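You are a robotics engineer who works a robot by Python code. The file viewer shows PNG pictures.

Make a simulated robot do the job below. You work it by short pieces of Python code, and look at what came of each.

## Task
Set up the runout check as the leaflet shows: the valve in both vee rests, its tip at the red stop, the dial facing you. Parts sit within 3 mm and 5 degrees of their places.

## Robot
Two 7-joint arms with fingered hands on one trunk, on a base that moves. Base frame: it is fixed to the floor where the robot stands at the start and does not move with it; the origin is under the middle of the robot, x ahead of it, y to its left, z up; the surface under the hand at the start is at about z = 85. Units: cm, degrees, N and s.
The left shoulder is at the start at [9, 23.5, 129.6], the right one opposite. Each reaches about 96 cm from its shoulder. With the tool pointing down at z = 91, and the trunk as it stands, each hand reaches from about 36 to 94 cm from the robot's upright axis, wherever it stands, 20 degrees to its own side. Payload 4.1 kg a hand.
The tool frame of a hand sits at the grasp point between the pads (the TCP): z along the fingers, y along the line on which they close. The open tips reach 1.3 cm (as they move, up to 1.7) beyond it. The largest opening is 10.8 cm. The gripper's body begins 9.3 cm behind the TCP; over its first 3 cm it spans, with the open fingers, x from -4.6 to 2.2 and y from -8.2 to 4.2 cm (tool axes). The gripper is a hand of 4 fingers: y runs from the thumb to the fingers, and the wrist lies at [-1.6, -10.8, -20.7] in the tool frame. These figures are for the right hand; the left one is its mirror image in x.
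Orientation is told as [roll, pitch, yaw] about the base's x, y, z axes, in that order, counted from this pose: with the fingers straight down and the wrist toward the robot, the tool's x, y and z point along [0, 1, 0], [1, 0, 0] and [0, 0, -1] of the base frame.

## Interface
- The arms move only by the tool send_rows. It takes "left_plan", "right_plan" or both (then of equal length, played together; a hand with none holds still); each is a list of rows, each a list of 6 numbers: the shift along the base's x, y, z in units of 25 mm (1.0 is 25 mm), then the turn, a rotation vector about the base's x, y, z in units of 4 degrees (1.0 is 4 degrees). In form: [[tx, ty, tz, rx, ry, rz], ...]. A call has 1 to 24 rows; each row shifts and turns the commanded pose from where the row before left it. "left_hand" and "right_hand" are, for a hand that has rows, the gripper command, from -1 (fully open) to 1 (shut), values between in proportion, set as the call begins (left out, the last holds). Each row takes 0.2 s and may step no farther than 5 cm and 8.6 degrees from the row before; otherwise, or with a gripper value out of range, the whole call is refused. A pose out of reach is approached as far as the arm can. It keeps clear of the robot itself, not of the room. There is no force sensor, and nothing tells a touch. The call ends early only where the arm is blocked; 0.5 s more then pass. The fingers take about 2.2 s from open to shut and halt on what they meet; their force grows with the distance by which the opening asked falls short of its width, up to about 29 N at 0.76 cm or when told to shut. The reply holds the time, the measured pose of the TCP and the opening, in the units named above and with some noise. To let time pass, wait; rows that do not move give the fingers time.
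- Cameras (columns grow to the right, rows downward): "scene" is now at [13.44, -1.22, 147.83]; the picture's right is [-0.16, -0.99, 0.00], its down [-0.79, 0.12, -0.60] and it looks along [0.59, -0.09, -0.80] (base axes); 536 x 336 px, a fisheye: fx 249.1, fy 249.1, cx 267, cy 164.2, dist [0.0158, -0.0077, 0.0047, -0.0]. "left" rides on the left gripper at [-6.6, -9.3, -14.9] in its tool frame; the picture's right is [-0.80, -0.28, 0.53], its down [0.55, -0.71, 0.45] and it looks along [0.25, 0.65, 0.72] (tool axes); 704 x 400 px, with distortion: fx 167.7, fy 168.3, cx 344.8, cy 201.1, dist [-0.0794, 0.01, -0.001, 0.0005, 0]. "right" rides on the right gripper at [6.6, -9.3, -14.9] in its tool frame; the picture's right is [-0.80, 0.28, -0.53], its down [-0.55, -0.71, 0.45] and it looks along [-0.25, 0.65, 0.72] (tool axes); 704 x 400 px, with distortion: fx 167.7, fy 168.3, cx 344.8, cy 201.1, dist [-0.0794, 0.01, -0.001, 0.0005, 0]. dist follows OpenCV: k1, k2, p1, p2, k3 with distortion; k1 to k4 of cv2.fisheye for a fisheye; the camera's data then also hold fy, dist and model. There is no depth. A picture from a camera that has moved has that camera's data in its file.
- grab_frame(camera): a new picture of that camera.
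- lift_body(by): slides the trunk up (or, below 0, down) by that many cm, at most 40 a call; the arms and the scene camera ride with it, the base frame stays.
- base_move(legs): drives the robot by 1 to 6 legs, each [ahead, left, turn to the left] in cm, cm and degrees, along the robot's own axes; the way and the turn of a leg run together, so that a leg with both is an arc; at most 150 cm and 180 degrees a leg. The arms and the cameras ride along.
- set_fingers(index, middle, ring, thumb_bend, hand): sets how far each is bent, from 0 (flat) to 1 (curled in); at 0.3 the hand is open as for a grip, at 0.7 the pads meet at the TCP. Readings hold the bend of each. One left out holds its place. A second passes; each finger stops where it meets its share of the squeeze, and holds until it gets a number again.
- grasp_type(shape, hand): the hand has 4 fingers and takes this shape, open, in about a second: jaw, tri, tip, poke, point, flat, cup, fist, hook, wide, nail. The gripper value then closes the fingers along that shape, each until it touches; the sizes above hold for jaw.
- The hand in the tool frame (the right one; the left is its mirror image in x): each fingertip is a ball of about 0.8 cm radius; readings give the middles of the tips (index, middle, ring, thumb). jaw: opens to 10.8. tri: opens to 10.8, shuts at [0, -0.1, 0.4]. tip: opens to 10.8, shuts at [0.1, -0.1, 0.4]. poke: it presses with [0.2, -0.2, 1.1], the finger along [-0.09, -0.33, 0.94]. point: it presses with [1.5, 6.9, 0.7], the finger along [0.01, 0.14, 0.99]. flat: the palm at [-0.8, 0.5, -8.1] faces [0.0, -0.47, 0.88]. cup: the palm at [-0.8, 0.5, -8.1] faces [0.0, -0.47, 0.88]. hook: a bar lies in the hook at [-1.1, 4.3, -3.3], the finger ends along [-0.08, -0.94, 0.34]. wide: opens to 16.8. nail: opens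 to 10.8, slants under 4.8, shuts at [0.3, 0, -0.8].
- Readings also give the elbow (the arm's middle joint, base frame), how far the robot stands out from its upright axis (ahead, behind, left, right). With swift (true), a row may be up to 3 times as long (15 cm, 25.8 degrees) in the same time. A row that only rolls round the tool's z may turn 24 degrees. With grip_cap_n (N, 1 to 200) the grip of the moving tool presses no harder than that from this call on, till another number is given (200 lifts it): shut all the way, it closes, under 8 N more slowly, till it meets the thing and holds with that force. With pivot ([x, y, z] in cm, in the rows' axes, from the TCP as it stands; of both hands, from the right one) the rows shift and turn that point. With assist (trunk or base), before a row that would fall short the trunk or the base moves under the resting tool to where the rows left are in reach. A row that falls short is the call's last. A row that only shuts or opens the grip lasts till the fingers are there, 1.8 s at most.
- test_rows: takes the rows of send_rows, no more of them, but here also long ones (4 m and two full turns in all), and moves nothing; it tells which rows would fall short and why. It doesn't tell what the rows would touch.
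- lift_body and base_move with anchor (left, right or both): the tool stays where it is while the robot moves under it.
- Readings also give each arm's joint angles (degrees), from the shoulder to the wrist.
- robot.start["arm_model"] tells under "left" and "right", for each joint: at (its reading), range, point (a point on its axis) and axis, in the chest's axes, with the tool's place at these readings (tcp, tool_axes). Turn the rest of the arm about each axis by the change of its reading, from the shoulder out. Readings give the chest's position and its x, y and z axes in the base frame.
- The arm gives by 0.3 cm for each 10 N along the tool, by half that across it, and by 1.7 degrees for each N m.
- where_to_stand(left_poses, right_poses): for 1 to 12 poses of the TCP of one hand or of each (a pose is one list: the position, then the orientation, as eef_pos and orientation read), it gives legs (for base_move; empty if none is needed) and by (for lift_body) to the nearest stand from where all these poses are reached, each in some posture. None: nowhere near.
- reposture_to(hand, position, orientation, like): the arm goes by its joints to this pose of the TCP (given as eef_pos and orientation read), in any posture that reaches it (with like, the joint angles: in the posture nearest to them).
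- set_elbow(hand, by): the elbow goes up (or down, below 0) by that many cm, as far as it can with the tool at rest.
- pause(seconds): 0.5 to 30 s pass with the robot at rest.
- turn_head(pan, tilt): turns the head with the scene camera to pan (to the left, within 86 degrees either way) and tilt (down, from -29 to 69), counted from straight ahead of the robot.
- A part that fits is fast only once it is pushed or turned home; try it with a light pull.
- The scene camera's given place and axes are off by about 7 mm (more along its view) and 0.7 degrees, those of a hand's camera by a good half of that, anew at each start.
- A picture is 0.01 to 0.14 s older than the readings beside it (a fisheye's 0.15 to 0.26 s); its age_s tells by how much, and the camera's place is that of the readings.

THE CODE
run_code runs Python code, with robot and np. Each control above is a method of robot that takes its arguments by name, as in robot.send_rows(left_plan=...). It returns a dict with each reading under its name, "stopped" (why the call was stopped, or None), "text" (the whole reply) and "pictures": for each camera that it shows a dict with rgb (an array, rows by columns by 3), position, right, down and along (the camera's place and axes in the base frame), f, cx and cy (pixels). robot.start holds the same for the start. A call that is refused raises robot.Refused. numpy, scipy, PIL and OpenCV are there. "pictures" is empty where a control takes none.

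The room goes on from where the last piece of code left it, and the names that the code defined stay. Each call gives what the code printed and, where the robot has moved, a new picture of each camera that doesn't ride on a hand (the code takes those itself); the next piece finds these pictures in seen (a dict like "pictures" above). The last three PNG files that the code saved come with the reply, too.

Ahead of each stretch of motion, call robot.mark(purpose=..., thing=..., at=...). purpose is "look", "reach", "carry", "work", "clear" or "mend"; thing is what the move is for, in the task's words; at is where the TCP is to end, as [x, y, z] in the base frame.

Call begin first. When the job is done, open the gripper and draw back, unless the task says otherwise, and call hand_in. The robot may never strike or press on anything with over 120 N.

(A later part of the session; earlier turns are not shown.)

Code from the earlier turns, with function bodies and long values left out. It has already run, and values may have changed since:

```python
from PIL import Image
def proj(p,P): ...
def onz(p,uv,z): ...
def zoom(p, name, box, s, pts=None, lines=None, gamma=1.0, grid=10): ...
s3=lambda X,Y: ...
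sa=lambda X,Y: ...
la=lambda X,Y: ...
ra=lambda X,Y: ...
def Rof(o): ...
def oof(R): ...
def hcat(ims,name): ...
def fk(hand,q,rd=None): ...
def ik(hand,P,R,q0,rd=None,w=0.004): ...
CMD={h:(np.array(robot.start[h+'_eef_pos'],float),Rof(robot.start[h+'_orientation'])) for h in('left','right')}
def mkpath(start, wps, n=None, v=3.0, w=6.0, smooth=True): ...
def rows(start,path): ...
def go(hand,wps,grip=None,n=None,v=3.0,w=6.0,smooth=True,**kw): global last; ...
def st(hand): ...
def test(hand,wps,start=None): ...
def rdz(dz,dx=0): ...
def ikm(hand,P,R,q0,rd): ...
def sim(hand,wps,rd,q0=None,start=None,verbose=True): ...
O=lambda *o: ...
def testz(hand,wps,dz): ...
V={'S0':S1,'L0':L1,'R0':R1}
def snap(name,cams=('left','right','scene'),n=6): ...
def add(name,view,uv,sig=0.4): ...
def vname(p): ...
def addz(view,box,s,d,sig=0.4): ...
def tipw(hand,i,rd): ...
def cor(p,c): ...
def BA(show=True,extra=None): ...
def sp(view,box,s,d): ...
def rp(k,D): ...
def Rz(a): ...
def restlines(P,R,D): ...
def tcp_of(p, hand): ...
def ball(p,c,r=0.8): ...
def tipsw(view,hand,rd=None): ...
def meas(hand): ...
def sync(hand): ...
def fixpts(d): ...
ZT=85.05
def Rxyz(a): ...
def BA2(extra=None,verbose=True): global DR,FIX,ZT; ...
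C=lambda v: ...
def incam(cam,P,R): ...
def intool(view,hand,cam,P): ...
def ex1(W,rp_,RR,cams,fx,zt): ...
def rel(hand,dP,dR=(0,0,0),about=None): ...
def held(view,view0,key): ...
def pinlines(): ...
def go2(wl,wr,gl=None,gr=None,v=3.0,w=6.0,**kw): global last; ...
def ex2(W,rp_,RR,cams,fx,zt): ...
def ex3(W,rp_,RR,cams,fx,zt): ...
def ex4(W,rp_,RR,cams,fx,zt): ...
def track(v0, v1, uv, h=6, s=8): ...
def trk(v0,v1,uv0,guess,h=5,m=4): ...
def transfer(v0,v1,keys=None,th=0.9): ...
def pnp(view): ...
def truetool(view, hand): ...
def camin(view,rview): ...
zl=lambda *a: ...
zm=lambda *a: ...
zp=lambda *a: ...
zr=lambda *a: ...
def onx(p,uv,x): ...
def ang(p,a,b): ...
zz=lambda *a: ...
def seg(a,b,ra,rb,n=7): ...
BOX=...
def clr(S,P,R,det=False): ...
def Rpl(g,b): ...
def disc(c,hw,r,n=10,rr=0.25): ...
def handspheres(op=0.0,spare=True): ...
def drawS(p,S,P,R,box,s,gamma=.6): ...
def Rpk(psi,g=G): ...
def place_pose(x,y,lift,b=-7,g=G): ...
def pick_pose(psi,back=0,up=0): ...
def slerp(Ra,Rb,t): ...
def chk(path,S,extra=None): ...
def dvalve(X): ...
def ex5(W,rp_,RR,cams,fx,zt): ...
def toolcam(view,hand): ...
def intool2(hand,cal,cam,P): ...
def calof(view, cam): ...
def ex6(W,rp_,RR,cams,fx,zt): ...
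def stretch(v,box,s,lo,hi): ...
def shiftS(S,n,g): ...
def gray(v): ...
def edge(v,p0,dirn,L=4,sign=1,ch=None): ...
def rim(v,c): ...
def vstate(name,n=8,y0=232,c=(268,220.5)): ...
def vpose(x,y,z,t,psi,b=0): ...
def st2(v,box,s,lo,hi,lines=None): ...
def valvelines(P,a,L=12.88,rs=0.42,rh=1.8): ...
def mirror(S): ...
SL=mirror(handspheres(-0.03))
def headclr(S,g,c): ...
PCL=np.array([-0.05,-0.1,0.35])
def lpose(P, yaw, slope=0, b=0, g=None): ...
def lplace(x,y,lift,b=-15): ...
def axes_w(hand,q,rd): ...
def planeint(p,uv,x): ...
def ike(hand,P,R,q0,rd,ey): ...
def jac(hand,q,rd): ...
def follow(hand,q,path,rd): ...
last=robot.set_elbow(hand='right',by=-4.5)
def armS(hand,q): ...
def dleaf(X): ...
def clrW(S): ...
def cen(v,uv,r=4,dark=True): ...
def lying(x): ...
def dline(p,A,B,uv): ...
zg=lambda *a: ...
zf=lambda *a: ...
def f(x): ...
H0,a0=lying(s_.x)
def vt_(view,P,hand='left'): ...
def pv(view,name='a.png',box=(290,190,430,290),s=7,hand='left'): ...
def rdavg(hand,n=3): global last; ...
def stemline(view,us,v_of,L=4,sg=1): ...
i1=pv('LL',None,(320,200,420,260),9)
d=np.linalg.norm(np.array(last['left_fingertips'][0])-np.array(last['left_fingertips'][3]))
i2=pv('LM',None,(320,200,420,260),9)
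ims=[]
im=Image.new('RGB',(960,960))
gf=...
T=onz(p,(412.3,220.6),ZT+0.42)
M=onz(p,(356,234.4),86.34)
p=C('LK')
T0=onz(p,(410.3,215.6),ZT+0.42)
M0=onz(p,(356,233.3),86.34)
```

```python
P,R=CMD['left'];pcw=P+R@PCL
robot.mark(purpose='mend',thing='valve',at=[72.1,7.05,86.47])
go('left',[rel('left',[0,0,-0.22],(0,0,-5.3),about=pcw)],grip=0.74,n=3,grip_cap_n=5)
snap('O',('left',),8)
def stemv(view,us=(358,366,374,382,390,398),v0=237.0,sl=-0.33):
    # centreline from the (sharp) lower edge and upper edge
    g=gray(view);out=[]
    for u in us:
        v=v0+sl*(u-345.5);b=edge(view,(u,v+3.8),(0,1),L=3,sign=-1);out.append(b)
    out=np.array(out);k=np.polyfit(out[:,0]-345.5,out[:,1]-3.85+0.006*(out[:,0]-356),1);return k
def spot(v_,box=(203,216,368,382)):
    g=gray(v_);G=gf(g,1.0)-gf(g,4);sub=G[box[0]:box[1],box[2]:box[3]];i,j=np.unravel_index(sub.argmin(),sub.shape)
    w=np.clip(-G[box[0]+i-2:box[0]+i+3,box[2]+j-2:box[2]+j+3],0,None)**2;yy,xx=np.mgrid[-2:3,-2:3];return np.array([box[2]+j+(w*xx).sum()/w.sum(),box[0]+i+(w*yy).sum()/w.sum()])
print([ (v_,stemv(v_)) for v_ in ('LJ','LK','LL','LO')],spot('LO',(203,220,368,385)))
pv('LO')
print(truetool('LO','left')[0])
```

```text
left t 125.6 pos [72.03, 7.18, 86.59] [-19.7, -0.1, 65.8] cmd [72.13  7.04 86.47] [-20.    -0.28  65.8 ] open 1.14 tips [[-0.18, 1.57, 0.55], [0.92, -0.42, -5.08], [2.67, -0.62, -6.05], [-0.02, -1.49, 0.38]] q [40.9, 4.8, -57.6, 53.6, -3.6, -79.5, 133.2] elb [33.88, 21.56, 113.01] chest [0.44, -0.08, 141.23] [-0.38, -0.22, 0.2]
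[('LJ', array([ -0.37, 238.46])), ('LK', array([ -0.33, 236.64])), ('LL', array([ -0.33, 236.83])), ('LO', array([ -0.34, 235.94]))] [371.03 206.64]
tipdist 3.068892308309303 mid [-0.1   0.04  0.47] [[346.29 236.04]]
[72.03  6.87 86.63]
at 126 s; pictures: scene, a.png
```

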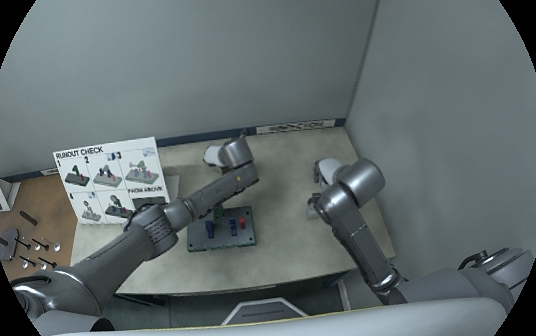

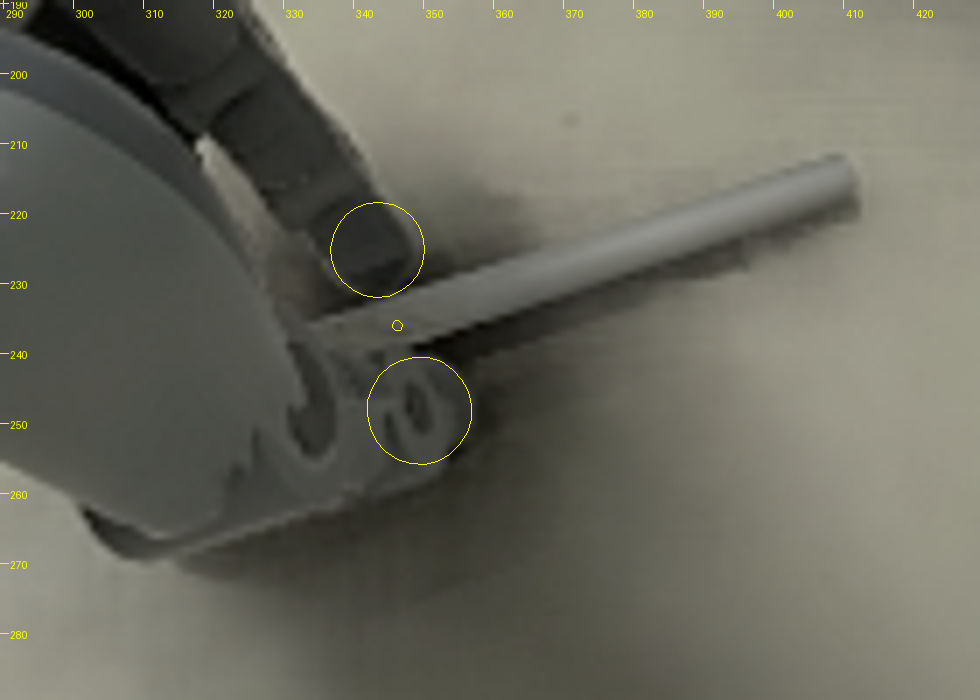

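```python
go('left',[CMD['left']],grip=0.85,n=2,grip_cap_n=7)
snap('P',('left',),6);i1=pv('LP',None,(320,200,420,260),9)
go('left',[CMD['left']],grip=1.0,n=3,grip_cap_n=7)
snap('Q',('left',),6);i2=pv('LQ',None,(320,200,420,260),9)
im=Image.new('RGB',(900,1080));im.paste(i1,(0,0));im.paste(i2,(0,540));im.save('a.png')
print([ (v_,stemv(v_),spot(v_,(200,215,364,380))) for v_ in ('LO','LP','LQ')])
```

```text
left t 126.5 pos [72.05, 7.14, 86.58] [-19.7, 0.0, 65.8] cmd [72.13  7.04 86.47] [-20.    -0.28  65.8 ] open 0.91 tips [[-0.13, 0.98, 0.38], [0.86, -0.46, -5.51], [2.66, -0.72, -6.33], [-0.11, -1.03, 0.26]] q [40.9, 4.8, -57.6, 53.5, -3.5, -79.4, 133.2] elb [33.93, 21.35, 112.93] chest [0.43, -0.1, 141.23] [-0.38, -0.22, 0.2]
tipdist 2.01367822652975 mid [-0.12 -0.03  0.32] [[345.92 236.04]]
left t 127.3 pos [72.06, 7.14, 86.58] [-19.7, -0.1, 65.8] cmd [72.13  7.04 86.47] [-20.    -0.28  65.8 ] open 0.9 tips [[-0.07, 0.79, 0.29], [0.87, -0.25, -6.13], [2.75, -0.48, -7.09], [-0.02, -1.01, 0.14]] q [40.9, 4.8, -57.6, 53.5, -3.5, -79.4, 133.2] elb [33.93, 21.35, 112.93] chest [0.44, -0.1, 141.23] [-0.38, -0.22, 0.2]
tipdist 1.8069310999592652 mid [-0.05 -0.11  0.21] [[345.11 236.73]]
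[('LO', array([ -0.34, 235.94]), array([371.03, 206.64])), ('LP', array([ -0.34, 235.41]), array([370.81, 206.46])), ('LQ', array([ -0.33, 235.55]), array([370.79, 206.52]))]
at 127 s; pictures: scene, a.png
```

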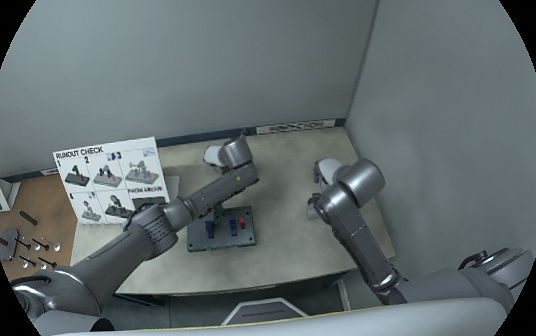

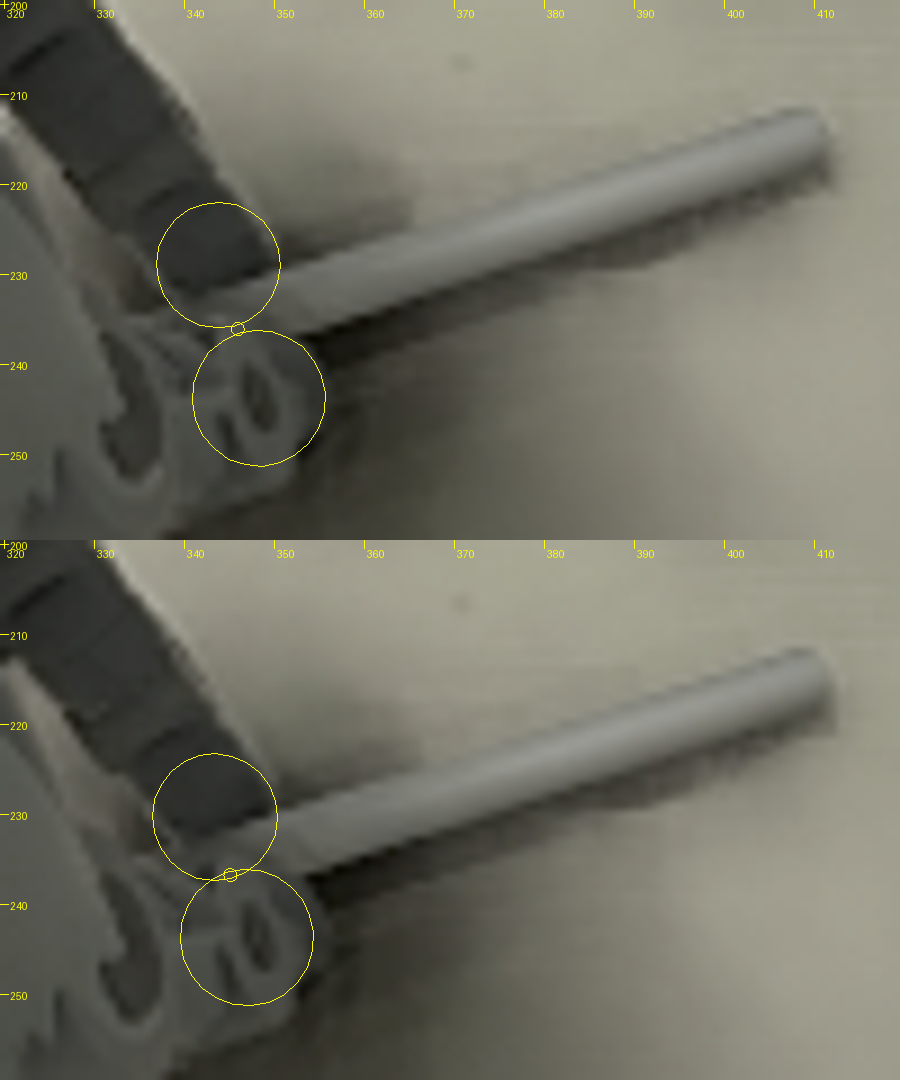

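```python
robot.mark(purpose='carry',thing='valve',at=[72.1,7.05,87.1])
go('left',[rel('left',[0,0,0.65])],n=3)
snap('R',('left','right'),6);i1=pv('LR',None,(320,200,420,260),9)
i1.save('a.png')
print([ (v_,stemv(v_),spot(v_,(200,215,364,380))) for v_ in ('LQ','LR')])
p=C('RR');q=proj(p,np.array([[72,7,86.5]]))[0].astype(int);print(q)
hc=[zoom(C(v_),None,(q[0]-40,q[1]-25,q[0]+40,q[1]+25),10,gamma=0.7) for v_ in ('RN','RR')]
im=Image.new('RGB',(800,1000));im.paste(hc[0],(0,0));im.paste(hc[1],(0,500));im.save('b.png')
```

```text
left t 128.3 pos [72.16, 7.21, 87.22] [-19.7, 0.0, 65.8] cmd [72.13  7.04 87.12] [-20.    -0.28  65.8 ] open 0.89 tips [[-0.07, 0.79, 0.29], [0.86, -0.19, -6.24], [2.74, -0.47, -7.11], [-0.1, -1.02, 0.3]] q [40.8, 5.3, -57.1, 55.1, -3.6, -80.5, 132.6] elb [33.82, 21.72, 113.36] chest [0.45, -0.1, 141.23] [-0.38, -0.22, 0.2]
tipdist 1.8102762220169606 mid [-0.09 -0.11  0.29] [[345.78 236.81]]
[('LQ', array([ -0.33, 235.55]), array([370.79, 206.52])), ('LR', array([ -0.22, 232.36]), array([371.61, 209.91]))]
[254 107]
at 128 s; pictures: scene, a.png, b.png
```

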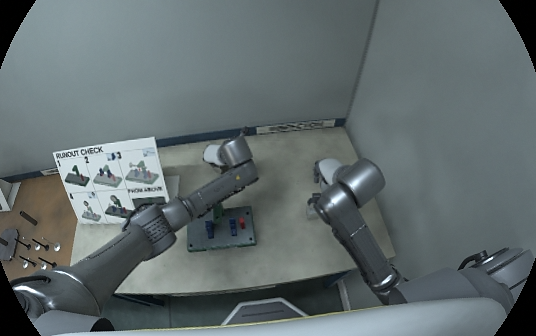

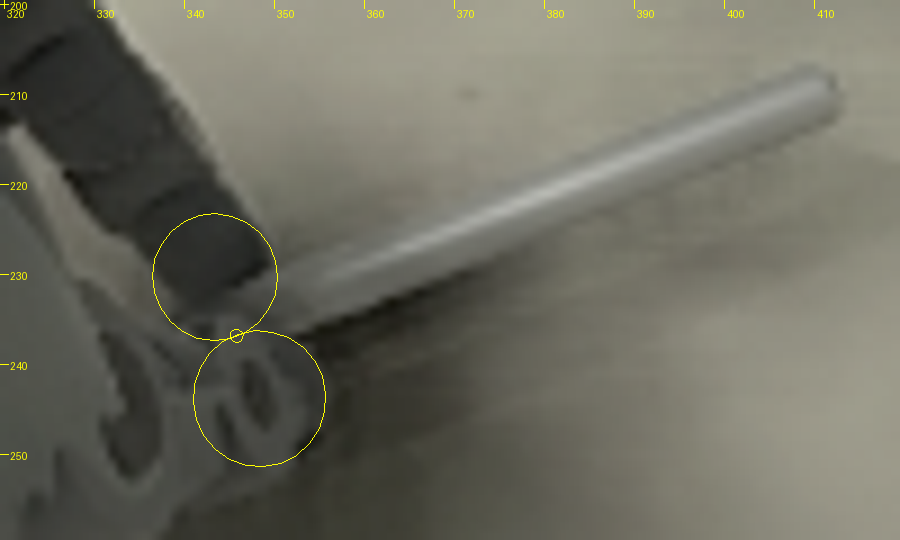

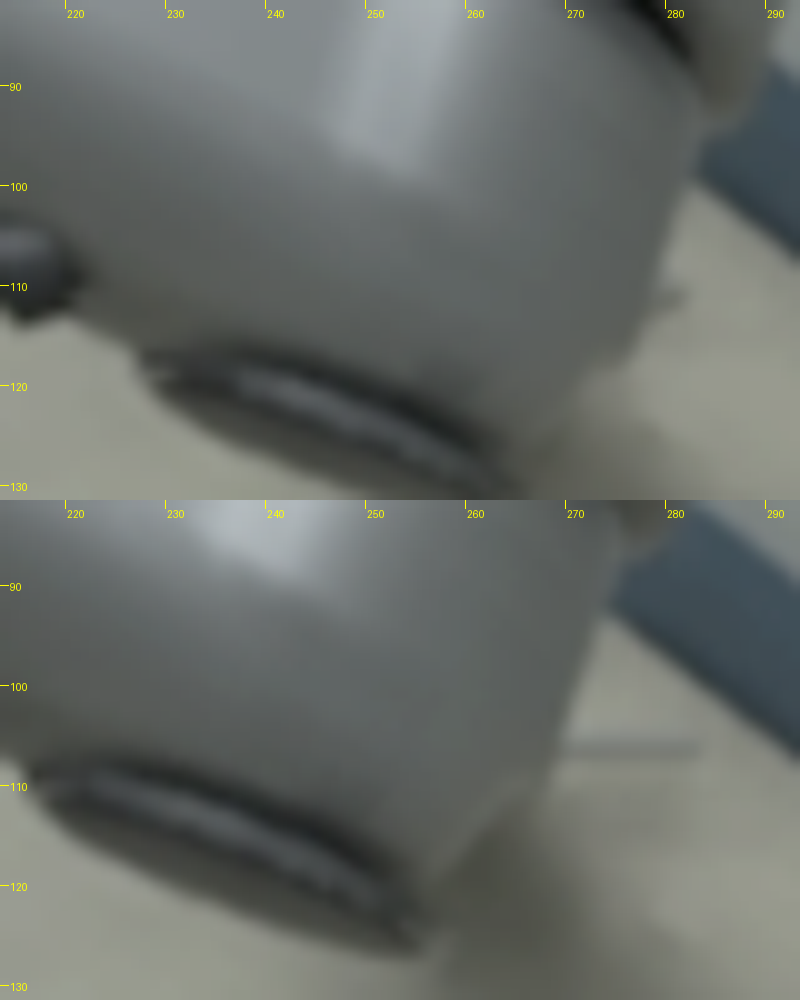

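```python
go('left',[CMD['left']],grip=1.0,n=3,grip_cap_n=13)
snap('T',('left',),6);i1=pv('LT',None,(320,200,420,260),9)
i1.save('a.png')
for v_ in('LR','LT'):
  g=gray(v_)
  for u in (354,358,362,400):
    v=int(235.5-0.39*(u-345));print(v_,u,v-7,np.round(g[v-7:v+9,u]).astype(int))
```

```text
left t 129.4 pos [72.11, 7.2, 87.26] [-19.7, 0.0, 65.8] cmd [72.13  7.04 87.12] [-20.    -0.28  65.8 ] open 0.75 tips [[-0.22, 0.91, 0.37], [0.86, -0.19, -6.24], [2.74, -0.47, -7.11], [-0.04, -0.85, 0.16]] q [40.8, 5.3, -57.1, 55.3, -3.7, -80.6, 132.6] elb [33.82, 21.72, 113.36] chest [0.45, -0.1, 141.23] [-0.38, -0.22, 0.2]
tipdist 1.7816004041310722 mid [-0.13  0.03  0.27] [[345.59 235.44]]
LR 354 224 [78 74 71 63 73 77 75 76 71 68 57 59 40 14 34 35]
LR 358 223 [80 82 78 75 90 84 97 95 79 74 76 66 14 16 23 18]
LR 362 221 [ 89  88  84  83  88  90  95 116  92  75  76  72  33  13  22  22]
LR 400 207 [124 124 125 118 112 123 146 131 110 100  90  87  97  94  92  89]
LT 354 224 [81 72 72 68 74 75 75 78 69 58 56 51 26 15 34 36]
LT 358 223 [ 83  84  81  78  86  85  95 107  78  73  75  66  18  20  23  18]
LT 362 221 [ 94  88  86  86  87  91  90 117 113  78  75  74  52  15  24  24]
LT 400 207 [126 124 123 125 125 126 112 124 151 141 113 102  94  93  98  88]
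at 129 s; pictures: scene, a.png
```

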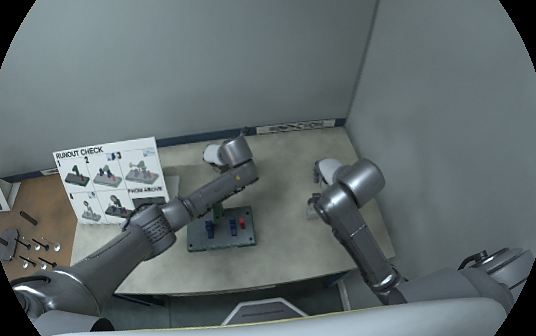

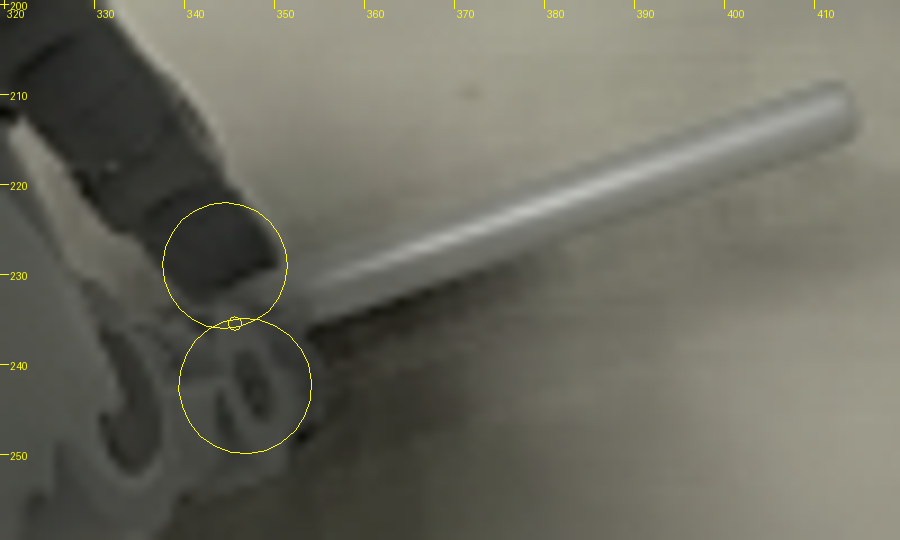

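```python
go('left',[rel('left',[0,0,0.5])],n=3)
snap('U',('left','right'),6);i1=pv('LU',None,(320,195,420,255),9)
i1.save('a.png')
for v_ in('LT','LU'):
  g=gray(v_)
  for u in (354,358,362,400):
    v=int(235.5-0.39*(u-345));print(v_,u,v-7,np.round(g[v-7:v+9,u]).astype(int))
hc=[zoom(C(v_),None,(240,90,320,140),10,gamma=0.7) for v_ in ('RR','RU')]
im=Image.new('RGB',(800,1000));im.paste(hc[0],(0,0));im.paste(hc[1],(0,500));im.save('b.png')
```

```text
left t 130.5 pos [72.06, 7.1, 87.73] [-19.7, 0.0, 65.8] cmd [72.13  7.04 87.62] [-20.    -0.28  65.8 ] open 0.74 tips [[-0.07, 0.87, 0.42], [0.86, -0.19, -6.24], [2.74, -0.47, -7.11], [-0.04, -0.85, 0.16]] q [40.8, 5.5, -56.7, 56.2, -3.7, -81.3, 132.2] elb [33.92, 21.86, 113.06] chest [0.45, -0.11, 141.23] [-0.38, -0.22, 0.2]
tipdist 1.739798838946618 mid [-0.06  0.01  0.29] [[345.23 235.99]]
LT 354 224 [81 72 72 68 74 75 75 78 69 58 56 51 26 15 34 36]
LT 358 223 [ 83  84  81  78  86  85  95 107  78  73  75  66  18  20  23  18]
LT 362 221 [ 94  88  86  86  87  91  90 117 113  78  75  74  52  15  24  24]
LT 400 207 [126 124 123 125 125 126 112 124 151 141 113 102  94  93  98  88]
LU 354 224 [83 81 79 80 74 72 80 79 66 55 53 49 32 36 37 36]
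LU 358 223 [ 86  88  87  88  83  94 124  81  71  72  71  44  36  42  36  34]
LU 362 221 [ 97  97  93  93  88  89 131 113  74  70  70  61  31  33  38  35]
LU 400 207 [122 123 112 118 144 159 122 102  94  83 105 112 111 109 107 105]
at 130 s; pictures: scene, a.png, b.png
```

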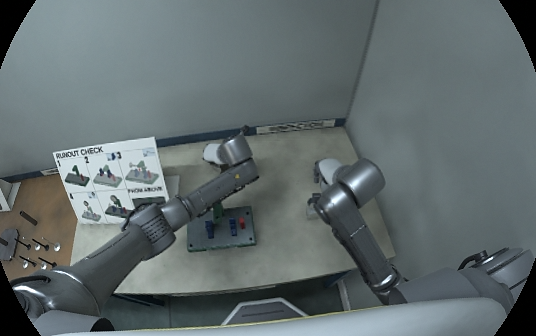

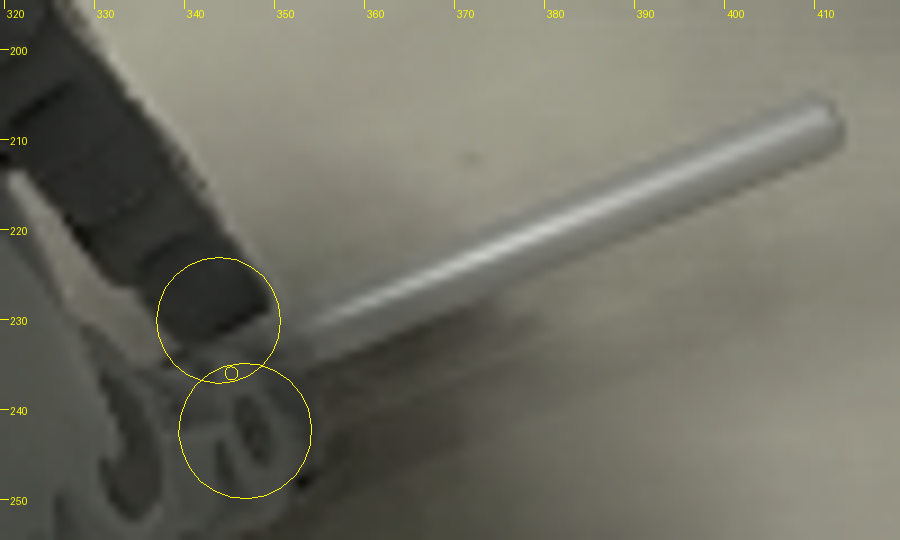

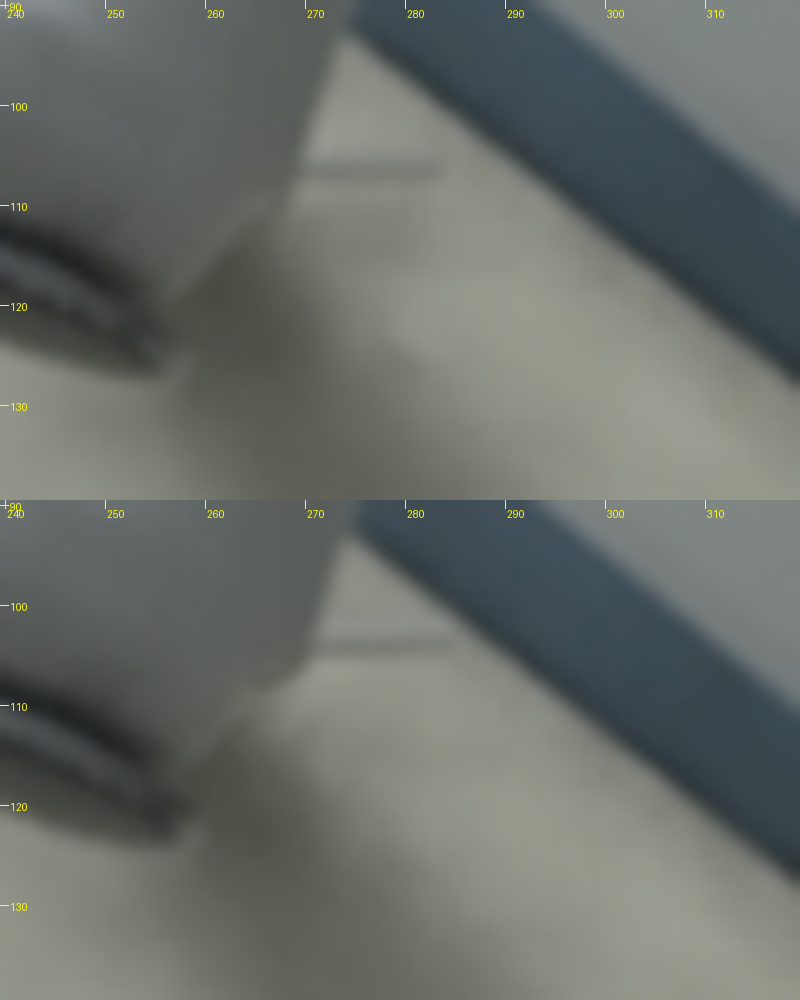

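```python
ims=[]
for v_ in ('LE','LF','LG','RD'):
    p=C(v_);q=proj(p,np.array([H0+a0*2.5]))[0].astype(int);print(v_,q,np.linalg.norm(p['position']-H0))
    ims.append(zoom(p,None,(q[0]-30,q[1]-24,q[0]+30,q[1]+24),10,gamma=0.8))
im=Image.new('RGB',(1200,960))
for i,x in enumerate(ims): im.paste(x,(600*(i%2),480*(i//2)))
im.save('a.png')
ims=[]
for v_ in ('Rs','Rt','Rv','Ry'):
    p=C(v_);ims.append(zoom(p,None,(180,130,420,320),3,gamma=0.8,grid=20))
im=Image.new('RGB',(1440,1140))
for i,x in enumerate(ims): im.paste(x,(720*(i%2),570*(i//2)))
im.save('b.png')
print(SL)
```

```text
LE [315 159] 48.380756879556145
LF [315 158] 48.37561120024445
LG [341 253] 23.478831628492816
RD [336 223] 25.715321820039712
[[-0.05  0.94  0.03  0.7 ]
 [-0.1   1.13 -0.23  0.7 ]
 [-0.15  1.32 -0.48  0.7 ]
 ...
 [ 2.88 -0.27 -6.8   0.7 ]
 [ 2.89 -0.26 -7.1   0.7 ]
 [ 2.9  -0.25 -7.4   0.7 ]]
at 130 s; pictures: a.png, b.png
```

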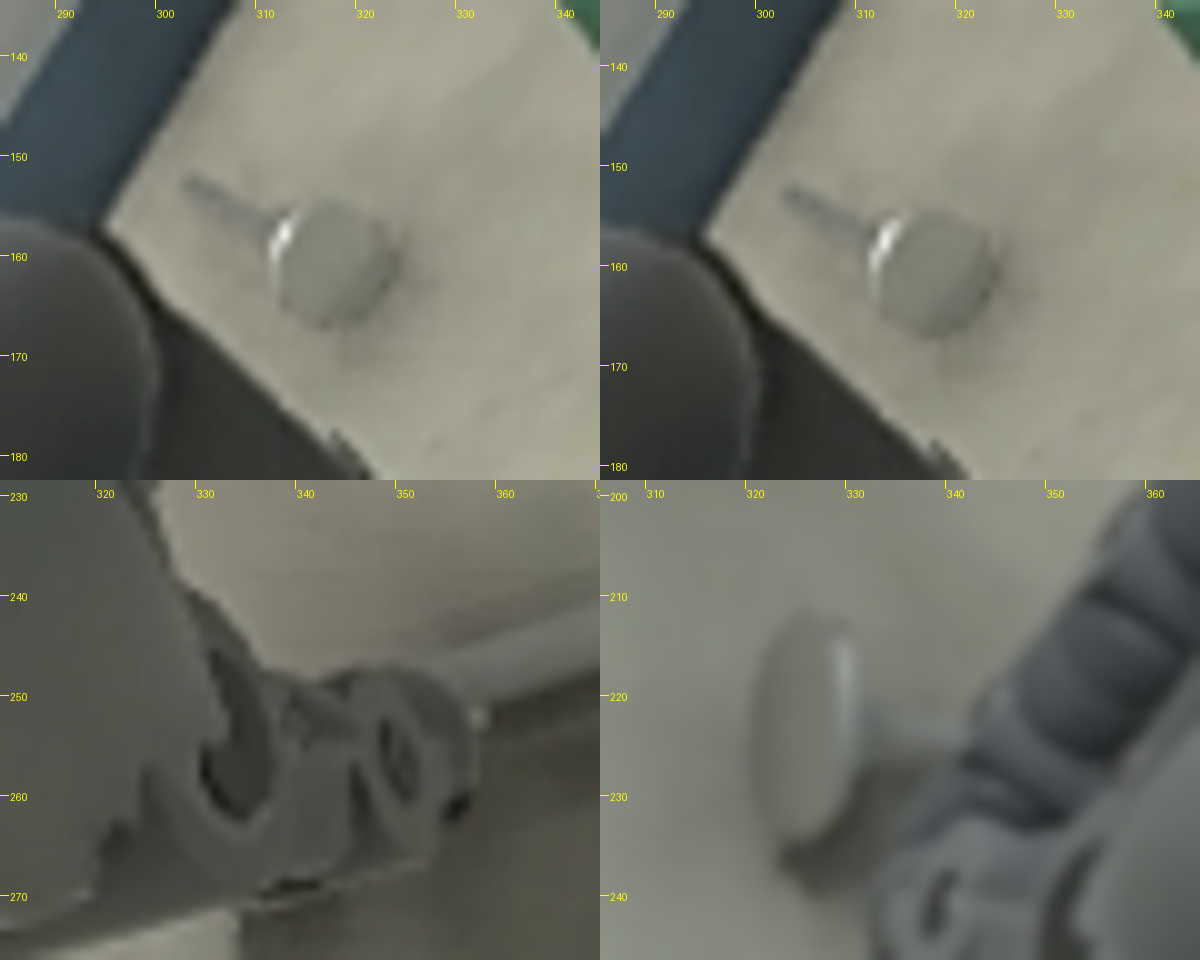

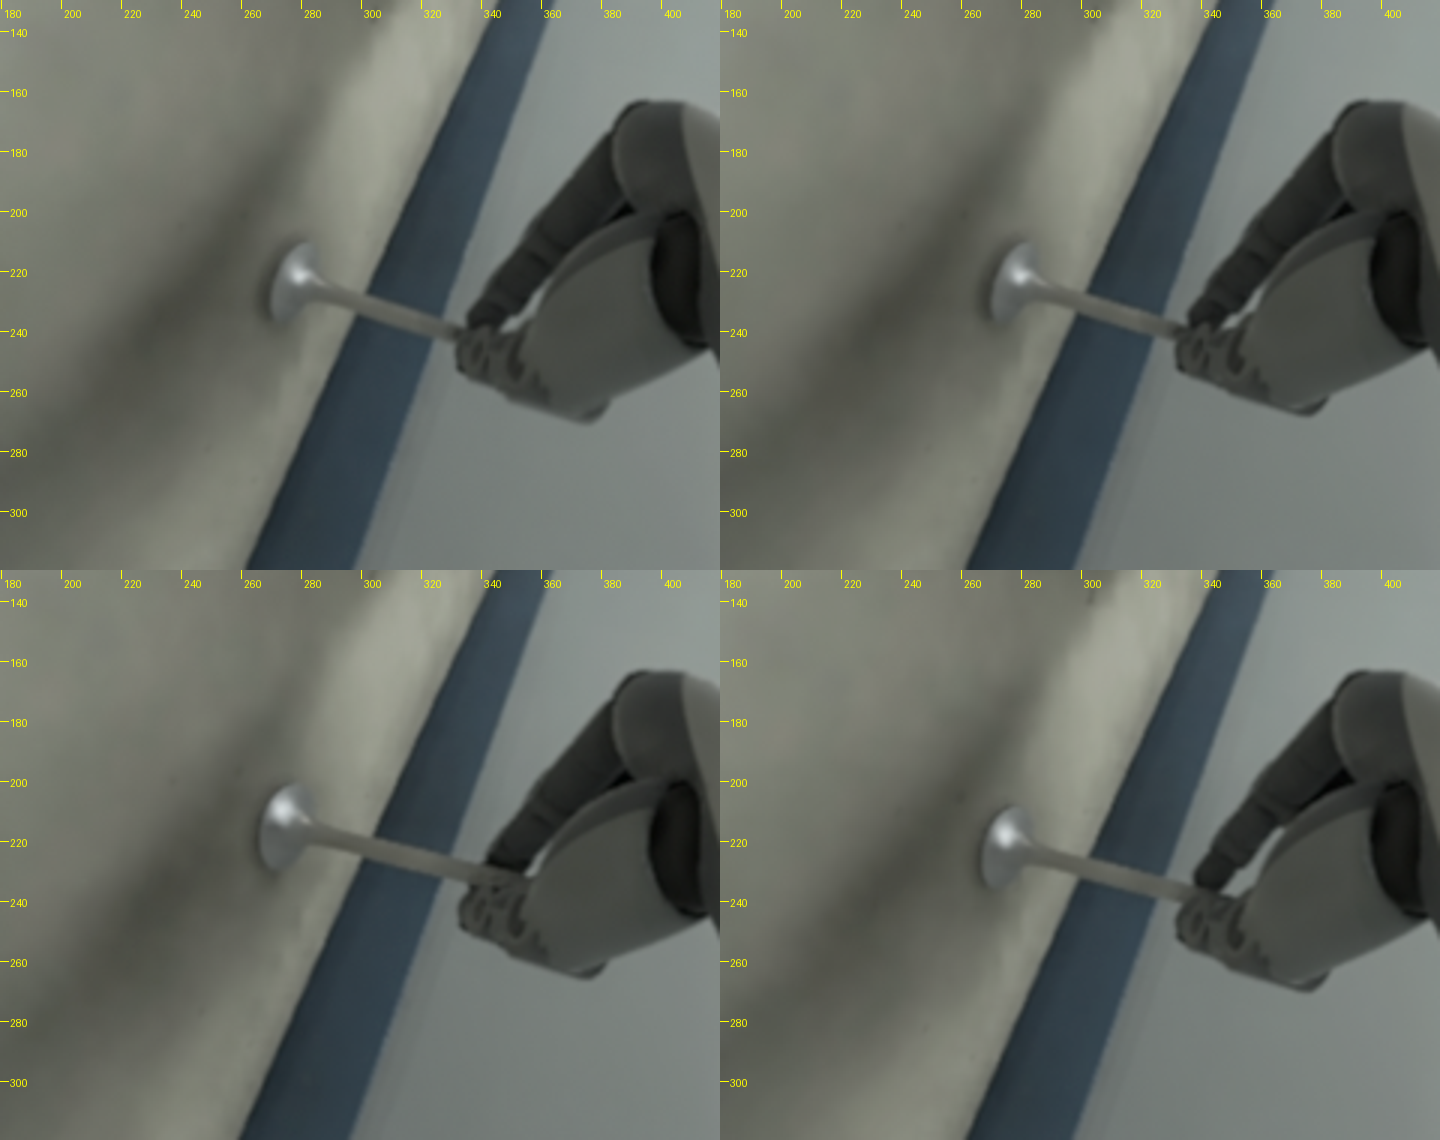

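```python
ims=[]
for v_,b in (('Rt',(262,203,302,243)),('Ry',(257,202,297,242)),('Rv',(257,195,297,235)),('RD',(312,203,352,243))):
    ims.append(st2(v_,b,14,70,170))
im=Image.new('RGB',(1120,1120))
for i,x in enumerate(ims): im.paste(x,(560*(i%2),560*(i//2)))
im.save('a.png')
# all views with the standing valve: find nearest side views
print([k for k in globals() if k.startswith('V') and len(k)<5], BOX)
for v_ in ('Rt','Ry'):
    p=C(v_);print(v_,p['position'],onz(p,(277.5,223.5) if v_=='Rt' else (274,222),ZT+0.15))
```

```text
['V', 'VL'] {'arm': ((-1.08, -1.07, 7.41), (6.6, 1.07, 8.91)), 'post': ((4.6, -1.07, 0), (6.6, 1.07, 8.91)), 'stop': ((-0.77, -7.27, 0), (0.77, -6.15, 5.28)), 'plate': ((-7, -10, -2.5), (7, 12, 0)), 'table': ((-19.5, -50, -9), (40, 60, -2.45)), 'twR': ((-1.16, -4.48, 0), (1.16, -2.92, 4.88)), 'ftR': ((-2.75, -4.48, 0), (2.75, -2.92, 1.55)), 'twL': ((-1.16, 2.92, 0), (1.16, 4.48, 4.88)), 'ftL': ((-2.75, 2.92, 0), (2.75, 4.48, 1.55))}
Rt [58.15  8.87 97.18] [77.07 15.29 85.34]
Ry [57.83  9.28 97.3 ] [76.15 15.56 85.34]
at 130 s; pictures: a.png
```

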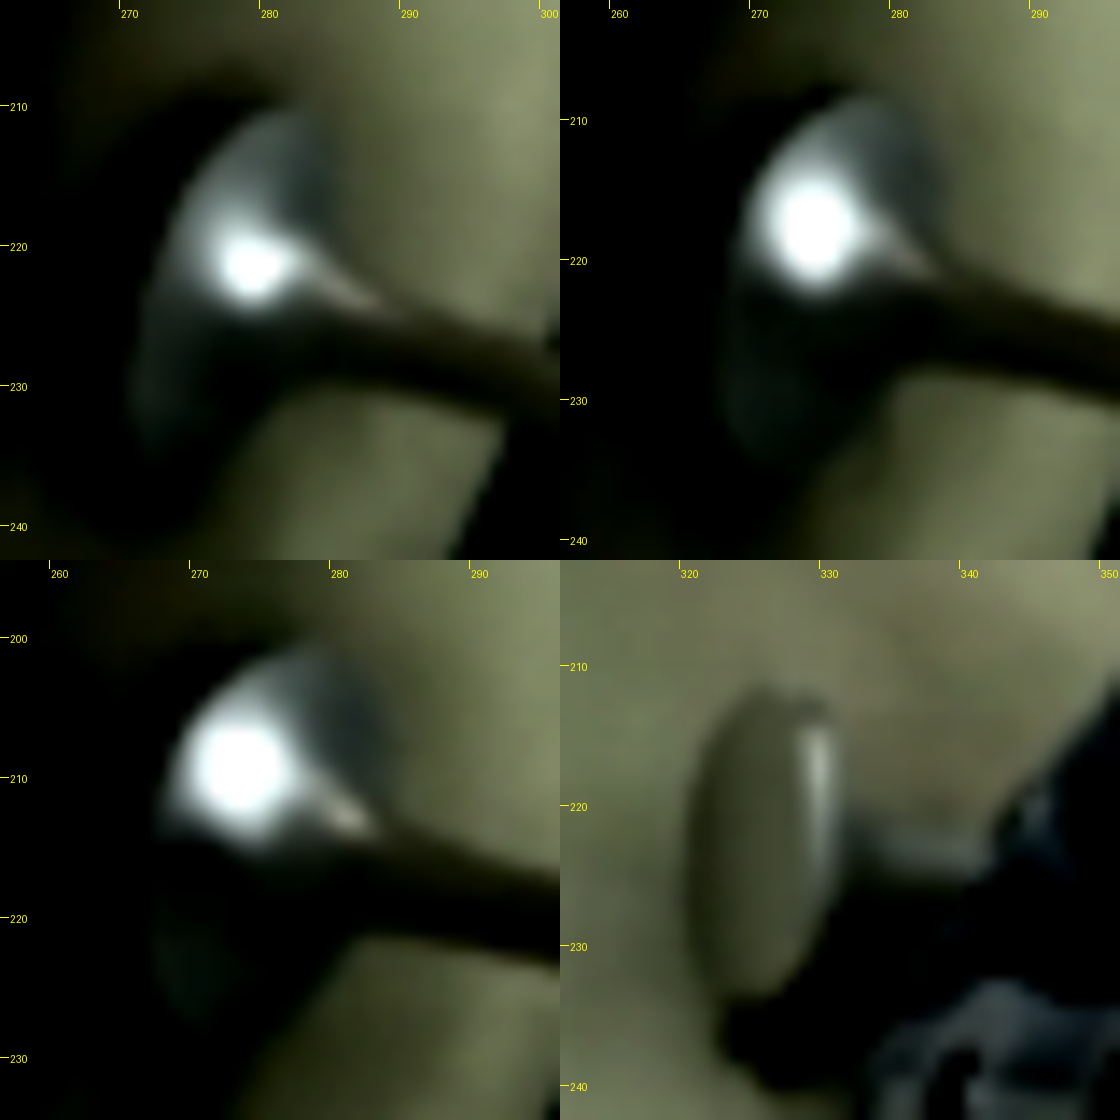

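```python
np.set_printoptions(threshold=100000,linewidth=150)
print(SL.shape);print(SL[::3])
p=toolcam('LU','left')
S=SL[(SL[:,2]>-5.5)]
zoom(p,'a.png',(270,160,380,280),8,lines=[ball(p,s[:3],s[3]) for s in S[::2]],gamma=0.7)
# right-hand picture of the left hand (side views of the fingers)
for k in V:
    if k[0]=='R':
        pass
Image.fromarray(V['RU']['rgb']).resize((1408,800),Image.BICUBIC).save('b.png')
```

```text
(399, 4)
[[ -0.05   0.94   0.03   0.7 ]
 [ -0.2    1.51  -0.74   0.7 ]
 [ -0.35   2.08  -1.5    0.7 ]
 [  0.25   2.41  -1.09   0.25]
 [  0.25   1.75  -1.09   0.25]
 [  0.25   1.6   -1.73   0.25]
 [  0.25   2.2   -2.02   0.25]
 [ -0.35   2.61  -1.5    0.25]
 [ -0.35   2.2   -0.98   0.25]
 [ -0.35   1.6   -1.27   0.25]
 [ -0.35   1.75  -1.92   0.25]
 [ -0.35   2.41  -1.92   0.25]
 [ -0.95   2.56  -1.27   0.25]
 [ -0.95   1.96  -0.98   0.25]
 [ -0.95   1.55  -1.5    0.25]
 [ -0.95   1.96  -2.02   0.25]
 [ -0.95   2.56  -1.73   0.25]
 [ -0.48   2.35  -2.4    0.76]
 [ -0.68   2.75  -3.75   0.77]
 [ -0.05   3.43  -3.94   0.25]
 [ -0.05   2.75  -3.62   0.25]
 [ -0.05   2.28  -4.2    0.25]
 [ -0.05   2.75  -4.78   0.25]
 [ -0.05   3.43  -4.46   0.25]
 [ -0.75   3.26  -3.73   0.25]
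 [ -0.75   2.51  -3.73   0.25]
 [ -0.75   2.34  -4.46   0.25]
 [ -0.75   3.02  -4.78   0.25]
 [ -1.45   3.48  -4.2    0.25]
 [ -1.45   3.02  -3.62   0.25]
 [ -1.45   2.34  -3.94   0.25]
 [ -1.45   2.51  -4.67   0.25]
 [ -1.45   3.26  -4.67   0.25]
 [ -0.81   2.7   -5.     0.93]
 [ -0.98   2.16  -7.4    1.03]
 [  0.05  -0.92  -0.05   0.8 ]
 [  0.1   -1.57  -1.17   0.8 ]
 [  0.15  -2.23  -2.3    0.8 ]
 [  1.05  -1.79  -1.75   0.25]
 [  1.05  -2.66  -1.75   0.25]
 [  1.05  -2.86  -2.6    0.25]
 [  1.05  -2.07  -2.98   0.25]
 [  0.15  -1.53  -2.3    0.25]
 [  0.15  -2.07  -1.62   0.25]
 [  0.15  -2.86  -2.     0.25]
 [  0.15  -2.66  -2.85   0.25]
 [  0.15  -1.79  -2.85   0.25]
 [ -0.75  -1.6   -2.     0.25]
 [ -0.75  -2.38  -1.62   0.25]
 [ -0.75  -2.93  -2.3    0.25]
 [ -0.75  -2.38  -2.98   0.25]
 [ -0.75  -1.6   -2.6    0.25]
 [  0.17  -2.71  -3.5    0.93]
 [  0.19  -3.44  -5.3    0.98]
 [  1.6   -2.65  -5.52   0.25]
 [  1.6   -3.5   -4.82   0.25]
 [  1.6   -4.53  -5.19   0.25]
 [  1.6   -4.72  -6.28   0.25]
 [  1.6   -3.88  -6.98   0.25]
 [  1.6   -2.84  -6.61   0.25]
 [  0.2   -2.65  -5.52   0.25]
 [  0.2   -3.5   -4.82   0.25]
 [  0.2   -4.53  -5.19   0.25]
 [  0.2   -4.72  -6.28   0.25]
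 [  0.2   -3.88  -6.98   0.25]
 [  0.2   -2.84  -6.61   0.25]
 [ -1.2   -2.65  -5.52   0.25]
 [ -1.2   -3.5   -4.82   0.25]
 [ -1.2   -4.53  -5.19   0.25]
 [ -1.2   -4.72  -6.28   0.25]
 [ -1.2   -3.88  -6.98   0.25]
 [ -1.2   -2.84  -6.61   0.25]
 [  0.2   -3.67  -7.67   1.8 ]
 [  0.2   -3.57  -9.67   2.1 ]
 [ -0.     0.5  -11.     2.5 ]
 [  1.25   0.5  -11.     2.5 ]
 [  2.5    0.5  -11.     2.5 ]
 [  1.4   -3.6  -15.     3.8 ]
 [  1.55  -9.   -19.5    4.55]
 [  1.25   2.85  -3.6    0.78]
 [  1.12   1.4   -4.25   0.77]
 [  1.    -0.05  -4.9    0.75]
 [  1.95   3.04  -3.03   0.25]
 [  1.95   2.25  -3.6    0.25]
 [  1.95   3.04  -4.17   0.25]
 [  1.25   3.34  -3.25   0.25]
 [  1.25   2.36  -3.25   0.25]
 [  1.25   2.66  -4.17   0.25]
 [  0.55   3.45  -3.6    0.25]
 [  0.55   2.66  -3.03   0.25]
 [  0.55   2.36  -3.95   0.25]
 [  0.55   3.34  -3.95   0.25]
 [  1.6    0.11  -4.4    0.25]
 [  1.6   -0.58  -4.9    0.25]
 [  1.6    0.11  -5.4    0.25]
 [  1.     0.38  -4.59   0.25]
 [  1.    -0.48  -4.59   0.25]
 [  1.    -0.21  -5.4    0.25]
 [  0.4    0.48  -4.9    0.25]
 [  0.4   -0.21  -4.4    0.25]
 [  0.4   -0.48  -5.21   0.25]
 [  0.4    0.38  -5.21   0.25]
 [  1.23   2.5   -5.4    0.93]
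 [  1.21   1.98  -8.1    0.98]
 [  1.01  -0.04  -5.2    0.7 ]
 [  1.03  -0.02  -6.1    0.7 ]
 [  3.1    2.6   -4.3    0.78]
 [  2.98   1.15  -4.95   0.77]
 [  2.85  -0.3   -5.6    0.75]
 [  3.8    2.79  -3.73   0.25]
 [  3.8    2.    -4.3    0.25]
 [  3.8    2.79  -4.87   0.25]
 [  3.1    3.09  -3.95   0.25]
 [  3.1    2.11  -3.95   0.25]
 [  3.1    2.41  -4.87   0.25]
 [  2.4    3.2   -4.3    0.25]
 [  2.4    2.41  -3.73   0.25]
 [  2.4    2.11  -4.65   0.25]
 [  2.4    3.09  -4.65   0.25]
 [  3.45  -0.14  -5.1    0.25]
 [  3.45  -0.83  -5.6    0.25]
 [  3.45  -0.14  -6.1    0.25]
 [  2.85   0.13  -5.29   0.25]
 [  2.85  -0.73  -5.29   0.25]
 [  2.85  -0.46  -6.1    0.25]
 [  2.25   0.23  -5.6    0.25]
 [  2.25  -0.46  -5.1    0.25]
 [  2.25  -0.73  -5.91   0.25]
 [  2.25   0.13  -5.91   0.25]
 [  3.08   2.25  -6.1    0.93]
 [  3.06   1.73  -8.8    0.98]
 [  2.86  -0.29  -5.9    0.7 ]
 [  2.88  -0.27  -6.8    0.7 ]]
at 130 s; pictures: a.png, b.png
```

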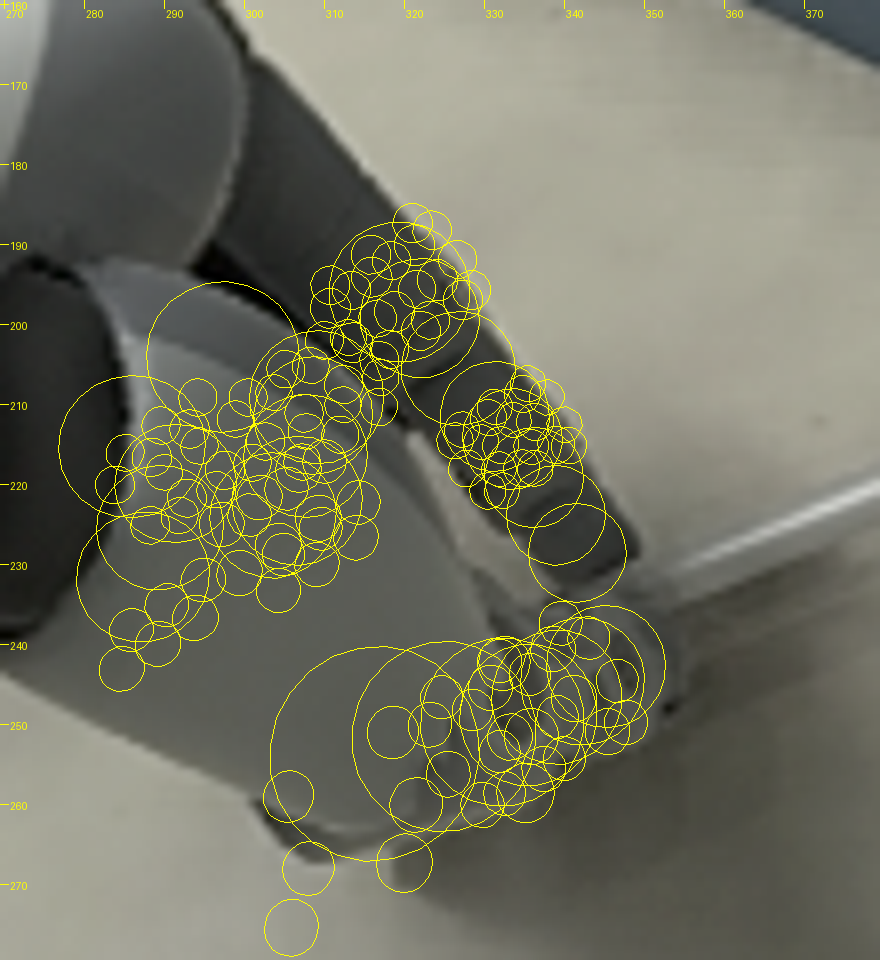

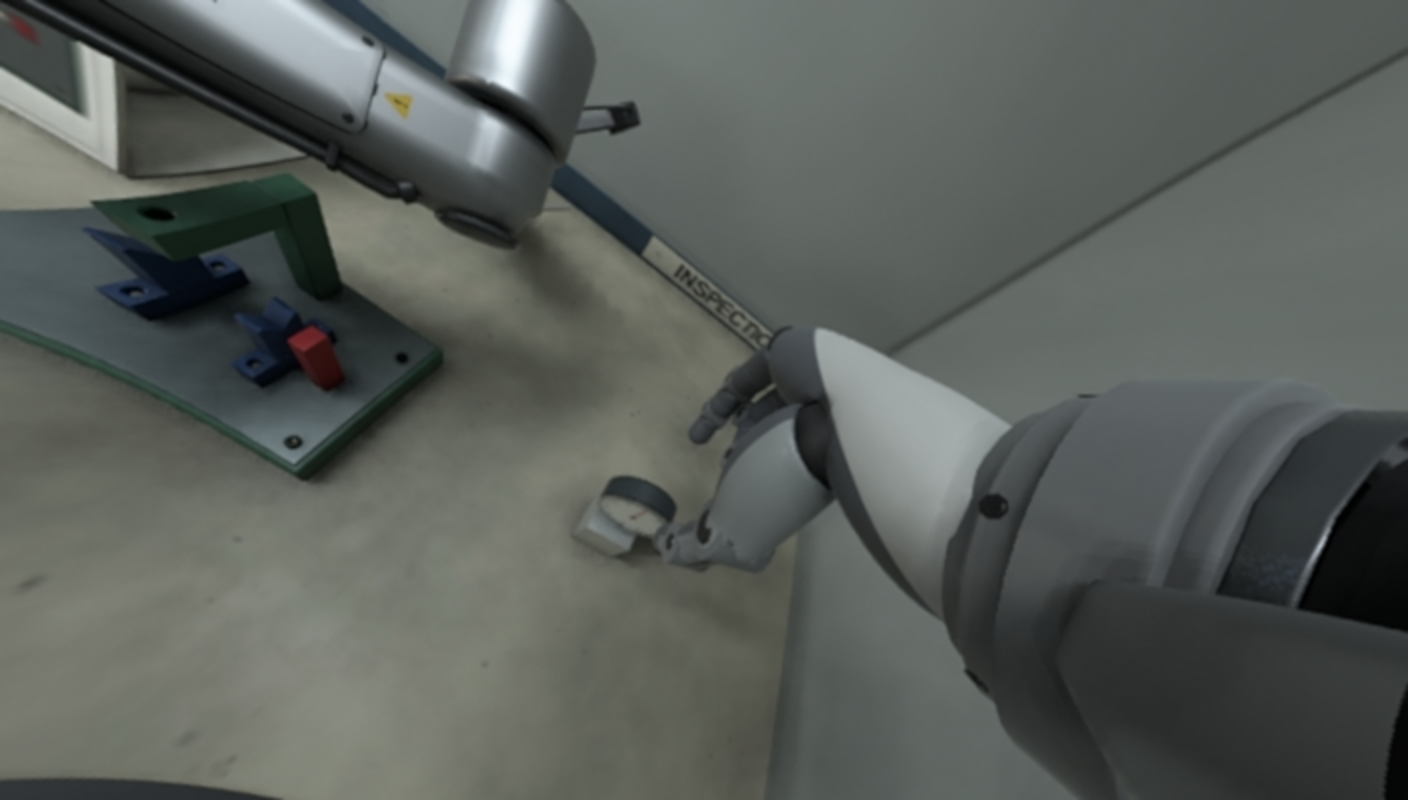

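```python
def segd(X,A,B):
    t=np.clip((X-A)@(B-A)/((B-A)@(B-A)),0,1);Q=A+np.outer(t,B-A);return np.linalg.norm(X-Q,axis=1),Q
IDX=[np.array([-0.1,0.95,0.3]),np.array([-0.35,2.08,-1.5]),np.array([-0.75,2.9,-4.2])];THB=[np.array([-0.05,-0.95,0.25]),np.array([0.15,-2.23,-2.3]),np.array([0.2,-3.7,-5.9])]
pc0=np.array([-0.08,0,0.22])
def rimpts(c,g):
    h=np.array([np.cos(np.radians(g)),0,-np.sin(np.radians(g))]);up=np.array([-np.sin(np.radians(g)),0,-np.cos(np.radians(g))]);th=np.radians(np.arange(0,360,2))
    return np.vstack([pc0+h*(c-k)+1.8*(np.outer(np.cos(th),up)+np.outer(np.sin(th),[0,1,0])) for k in (0.28,0.0)]),h,up
for c in (1.5,1.7,1.9,2.1,2.3):
    out=[]
    for nm,F,r in(('idx',IDX,0.68),('thb',THB,0.78)):
        res=None
        for g in range(0,100):
            X,h,up=rimpts(c,g);ds=[segd(X,F[i],F[i+1]) for i in range(2)];i=np.argmin([d[0].min() for d in ds]);d,Q=ds[i];j=d.argmin()
            if d[j]<r:
                n=(X[j]-Q[j])/d[j];arm=np.cross(X[j]-pc0,n)[1];res=(nm,g,'n(head,up,y)',np.round([n@h,n@up,n[1]],2),'arm',round(arm,2));break
        out.append(res)
    print(c,out)
```

```text
1.5 [('idx', 39, 'n(head,up,y)', array([ 0.88, -0.24, -0.4 ]), 'arm', np.float64(-1.13)), ('thb', 16, 'n(head,up,y)', array([ 0.94, -0.19,  0.29]), 'arm', np.float64(-1.28))]
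1.7 [('idx', 47, 'n(head,up,y)', array([ 0.83, -0.31, -0.46]), 'arm', np.float64(-1.19)), ('thb', 24, 'n(head,up,y)', array([ 0.88, -0.26,  0.39]), 'arm', np.float64(-1.35))]
1.9 [('idx', 55, 'n(head,up,y)', array([ 0.77, -0.33, -0.54]), 'arm', np.float64(-1.19)), ('thb', 31, 'n(head,up,y)', array([ 0.84, -0.34,  0.43]), 'arm', np.float64(-1.43))]
2.1 [('idx', 62, 'n(head,up,y)', array([ 0.71, -0.32, -0.62]), 'arm', np.float64(-1.15)), ('thb', 37, 'n(head,up,y)', array([ 0.78, -0.34,  0.52]), 'arm', np.float64(-1.45))]
2.3 [('idx', 68, 'n(head,up,y)', array([ 0.48, -0.34, -0.81]), 'arm', np.float64(-1.07)), ('thb', 43, 'n(head,up,y)', array([ 0.73, -0.37,  0.58]), 'arm', np.float64(-1.48))]
at 130 s; pictures: none, as the robot has not moved
```

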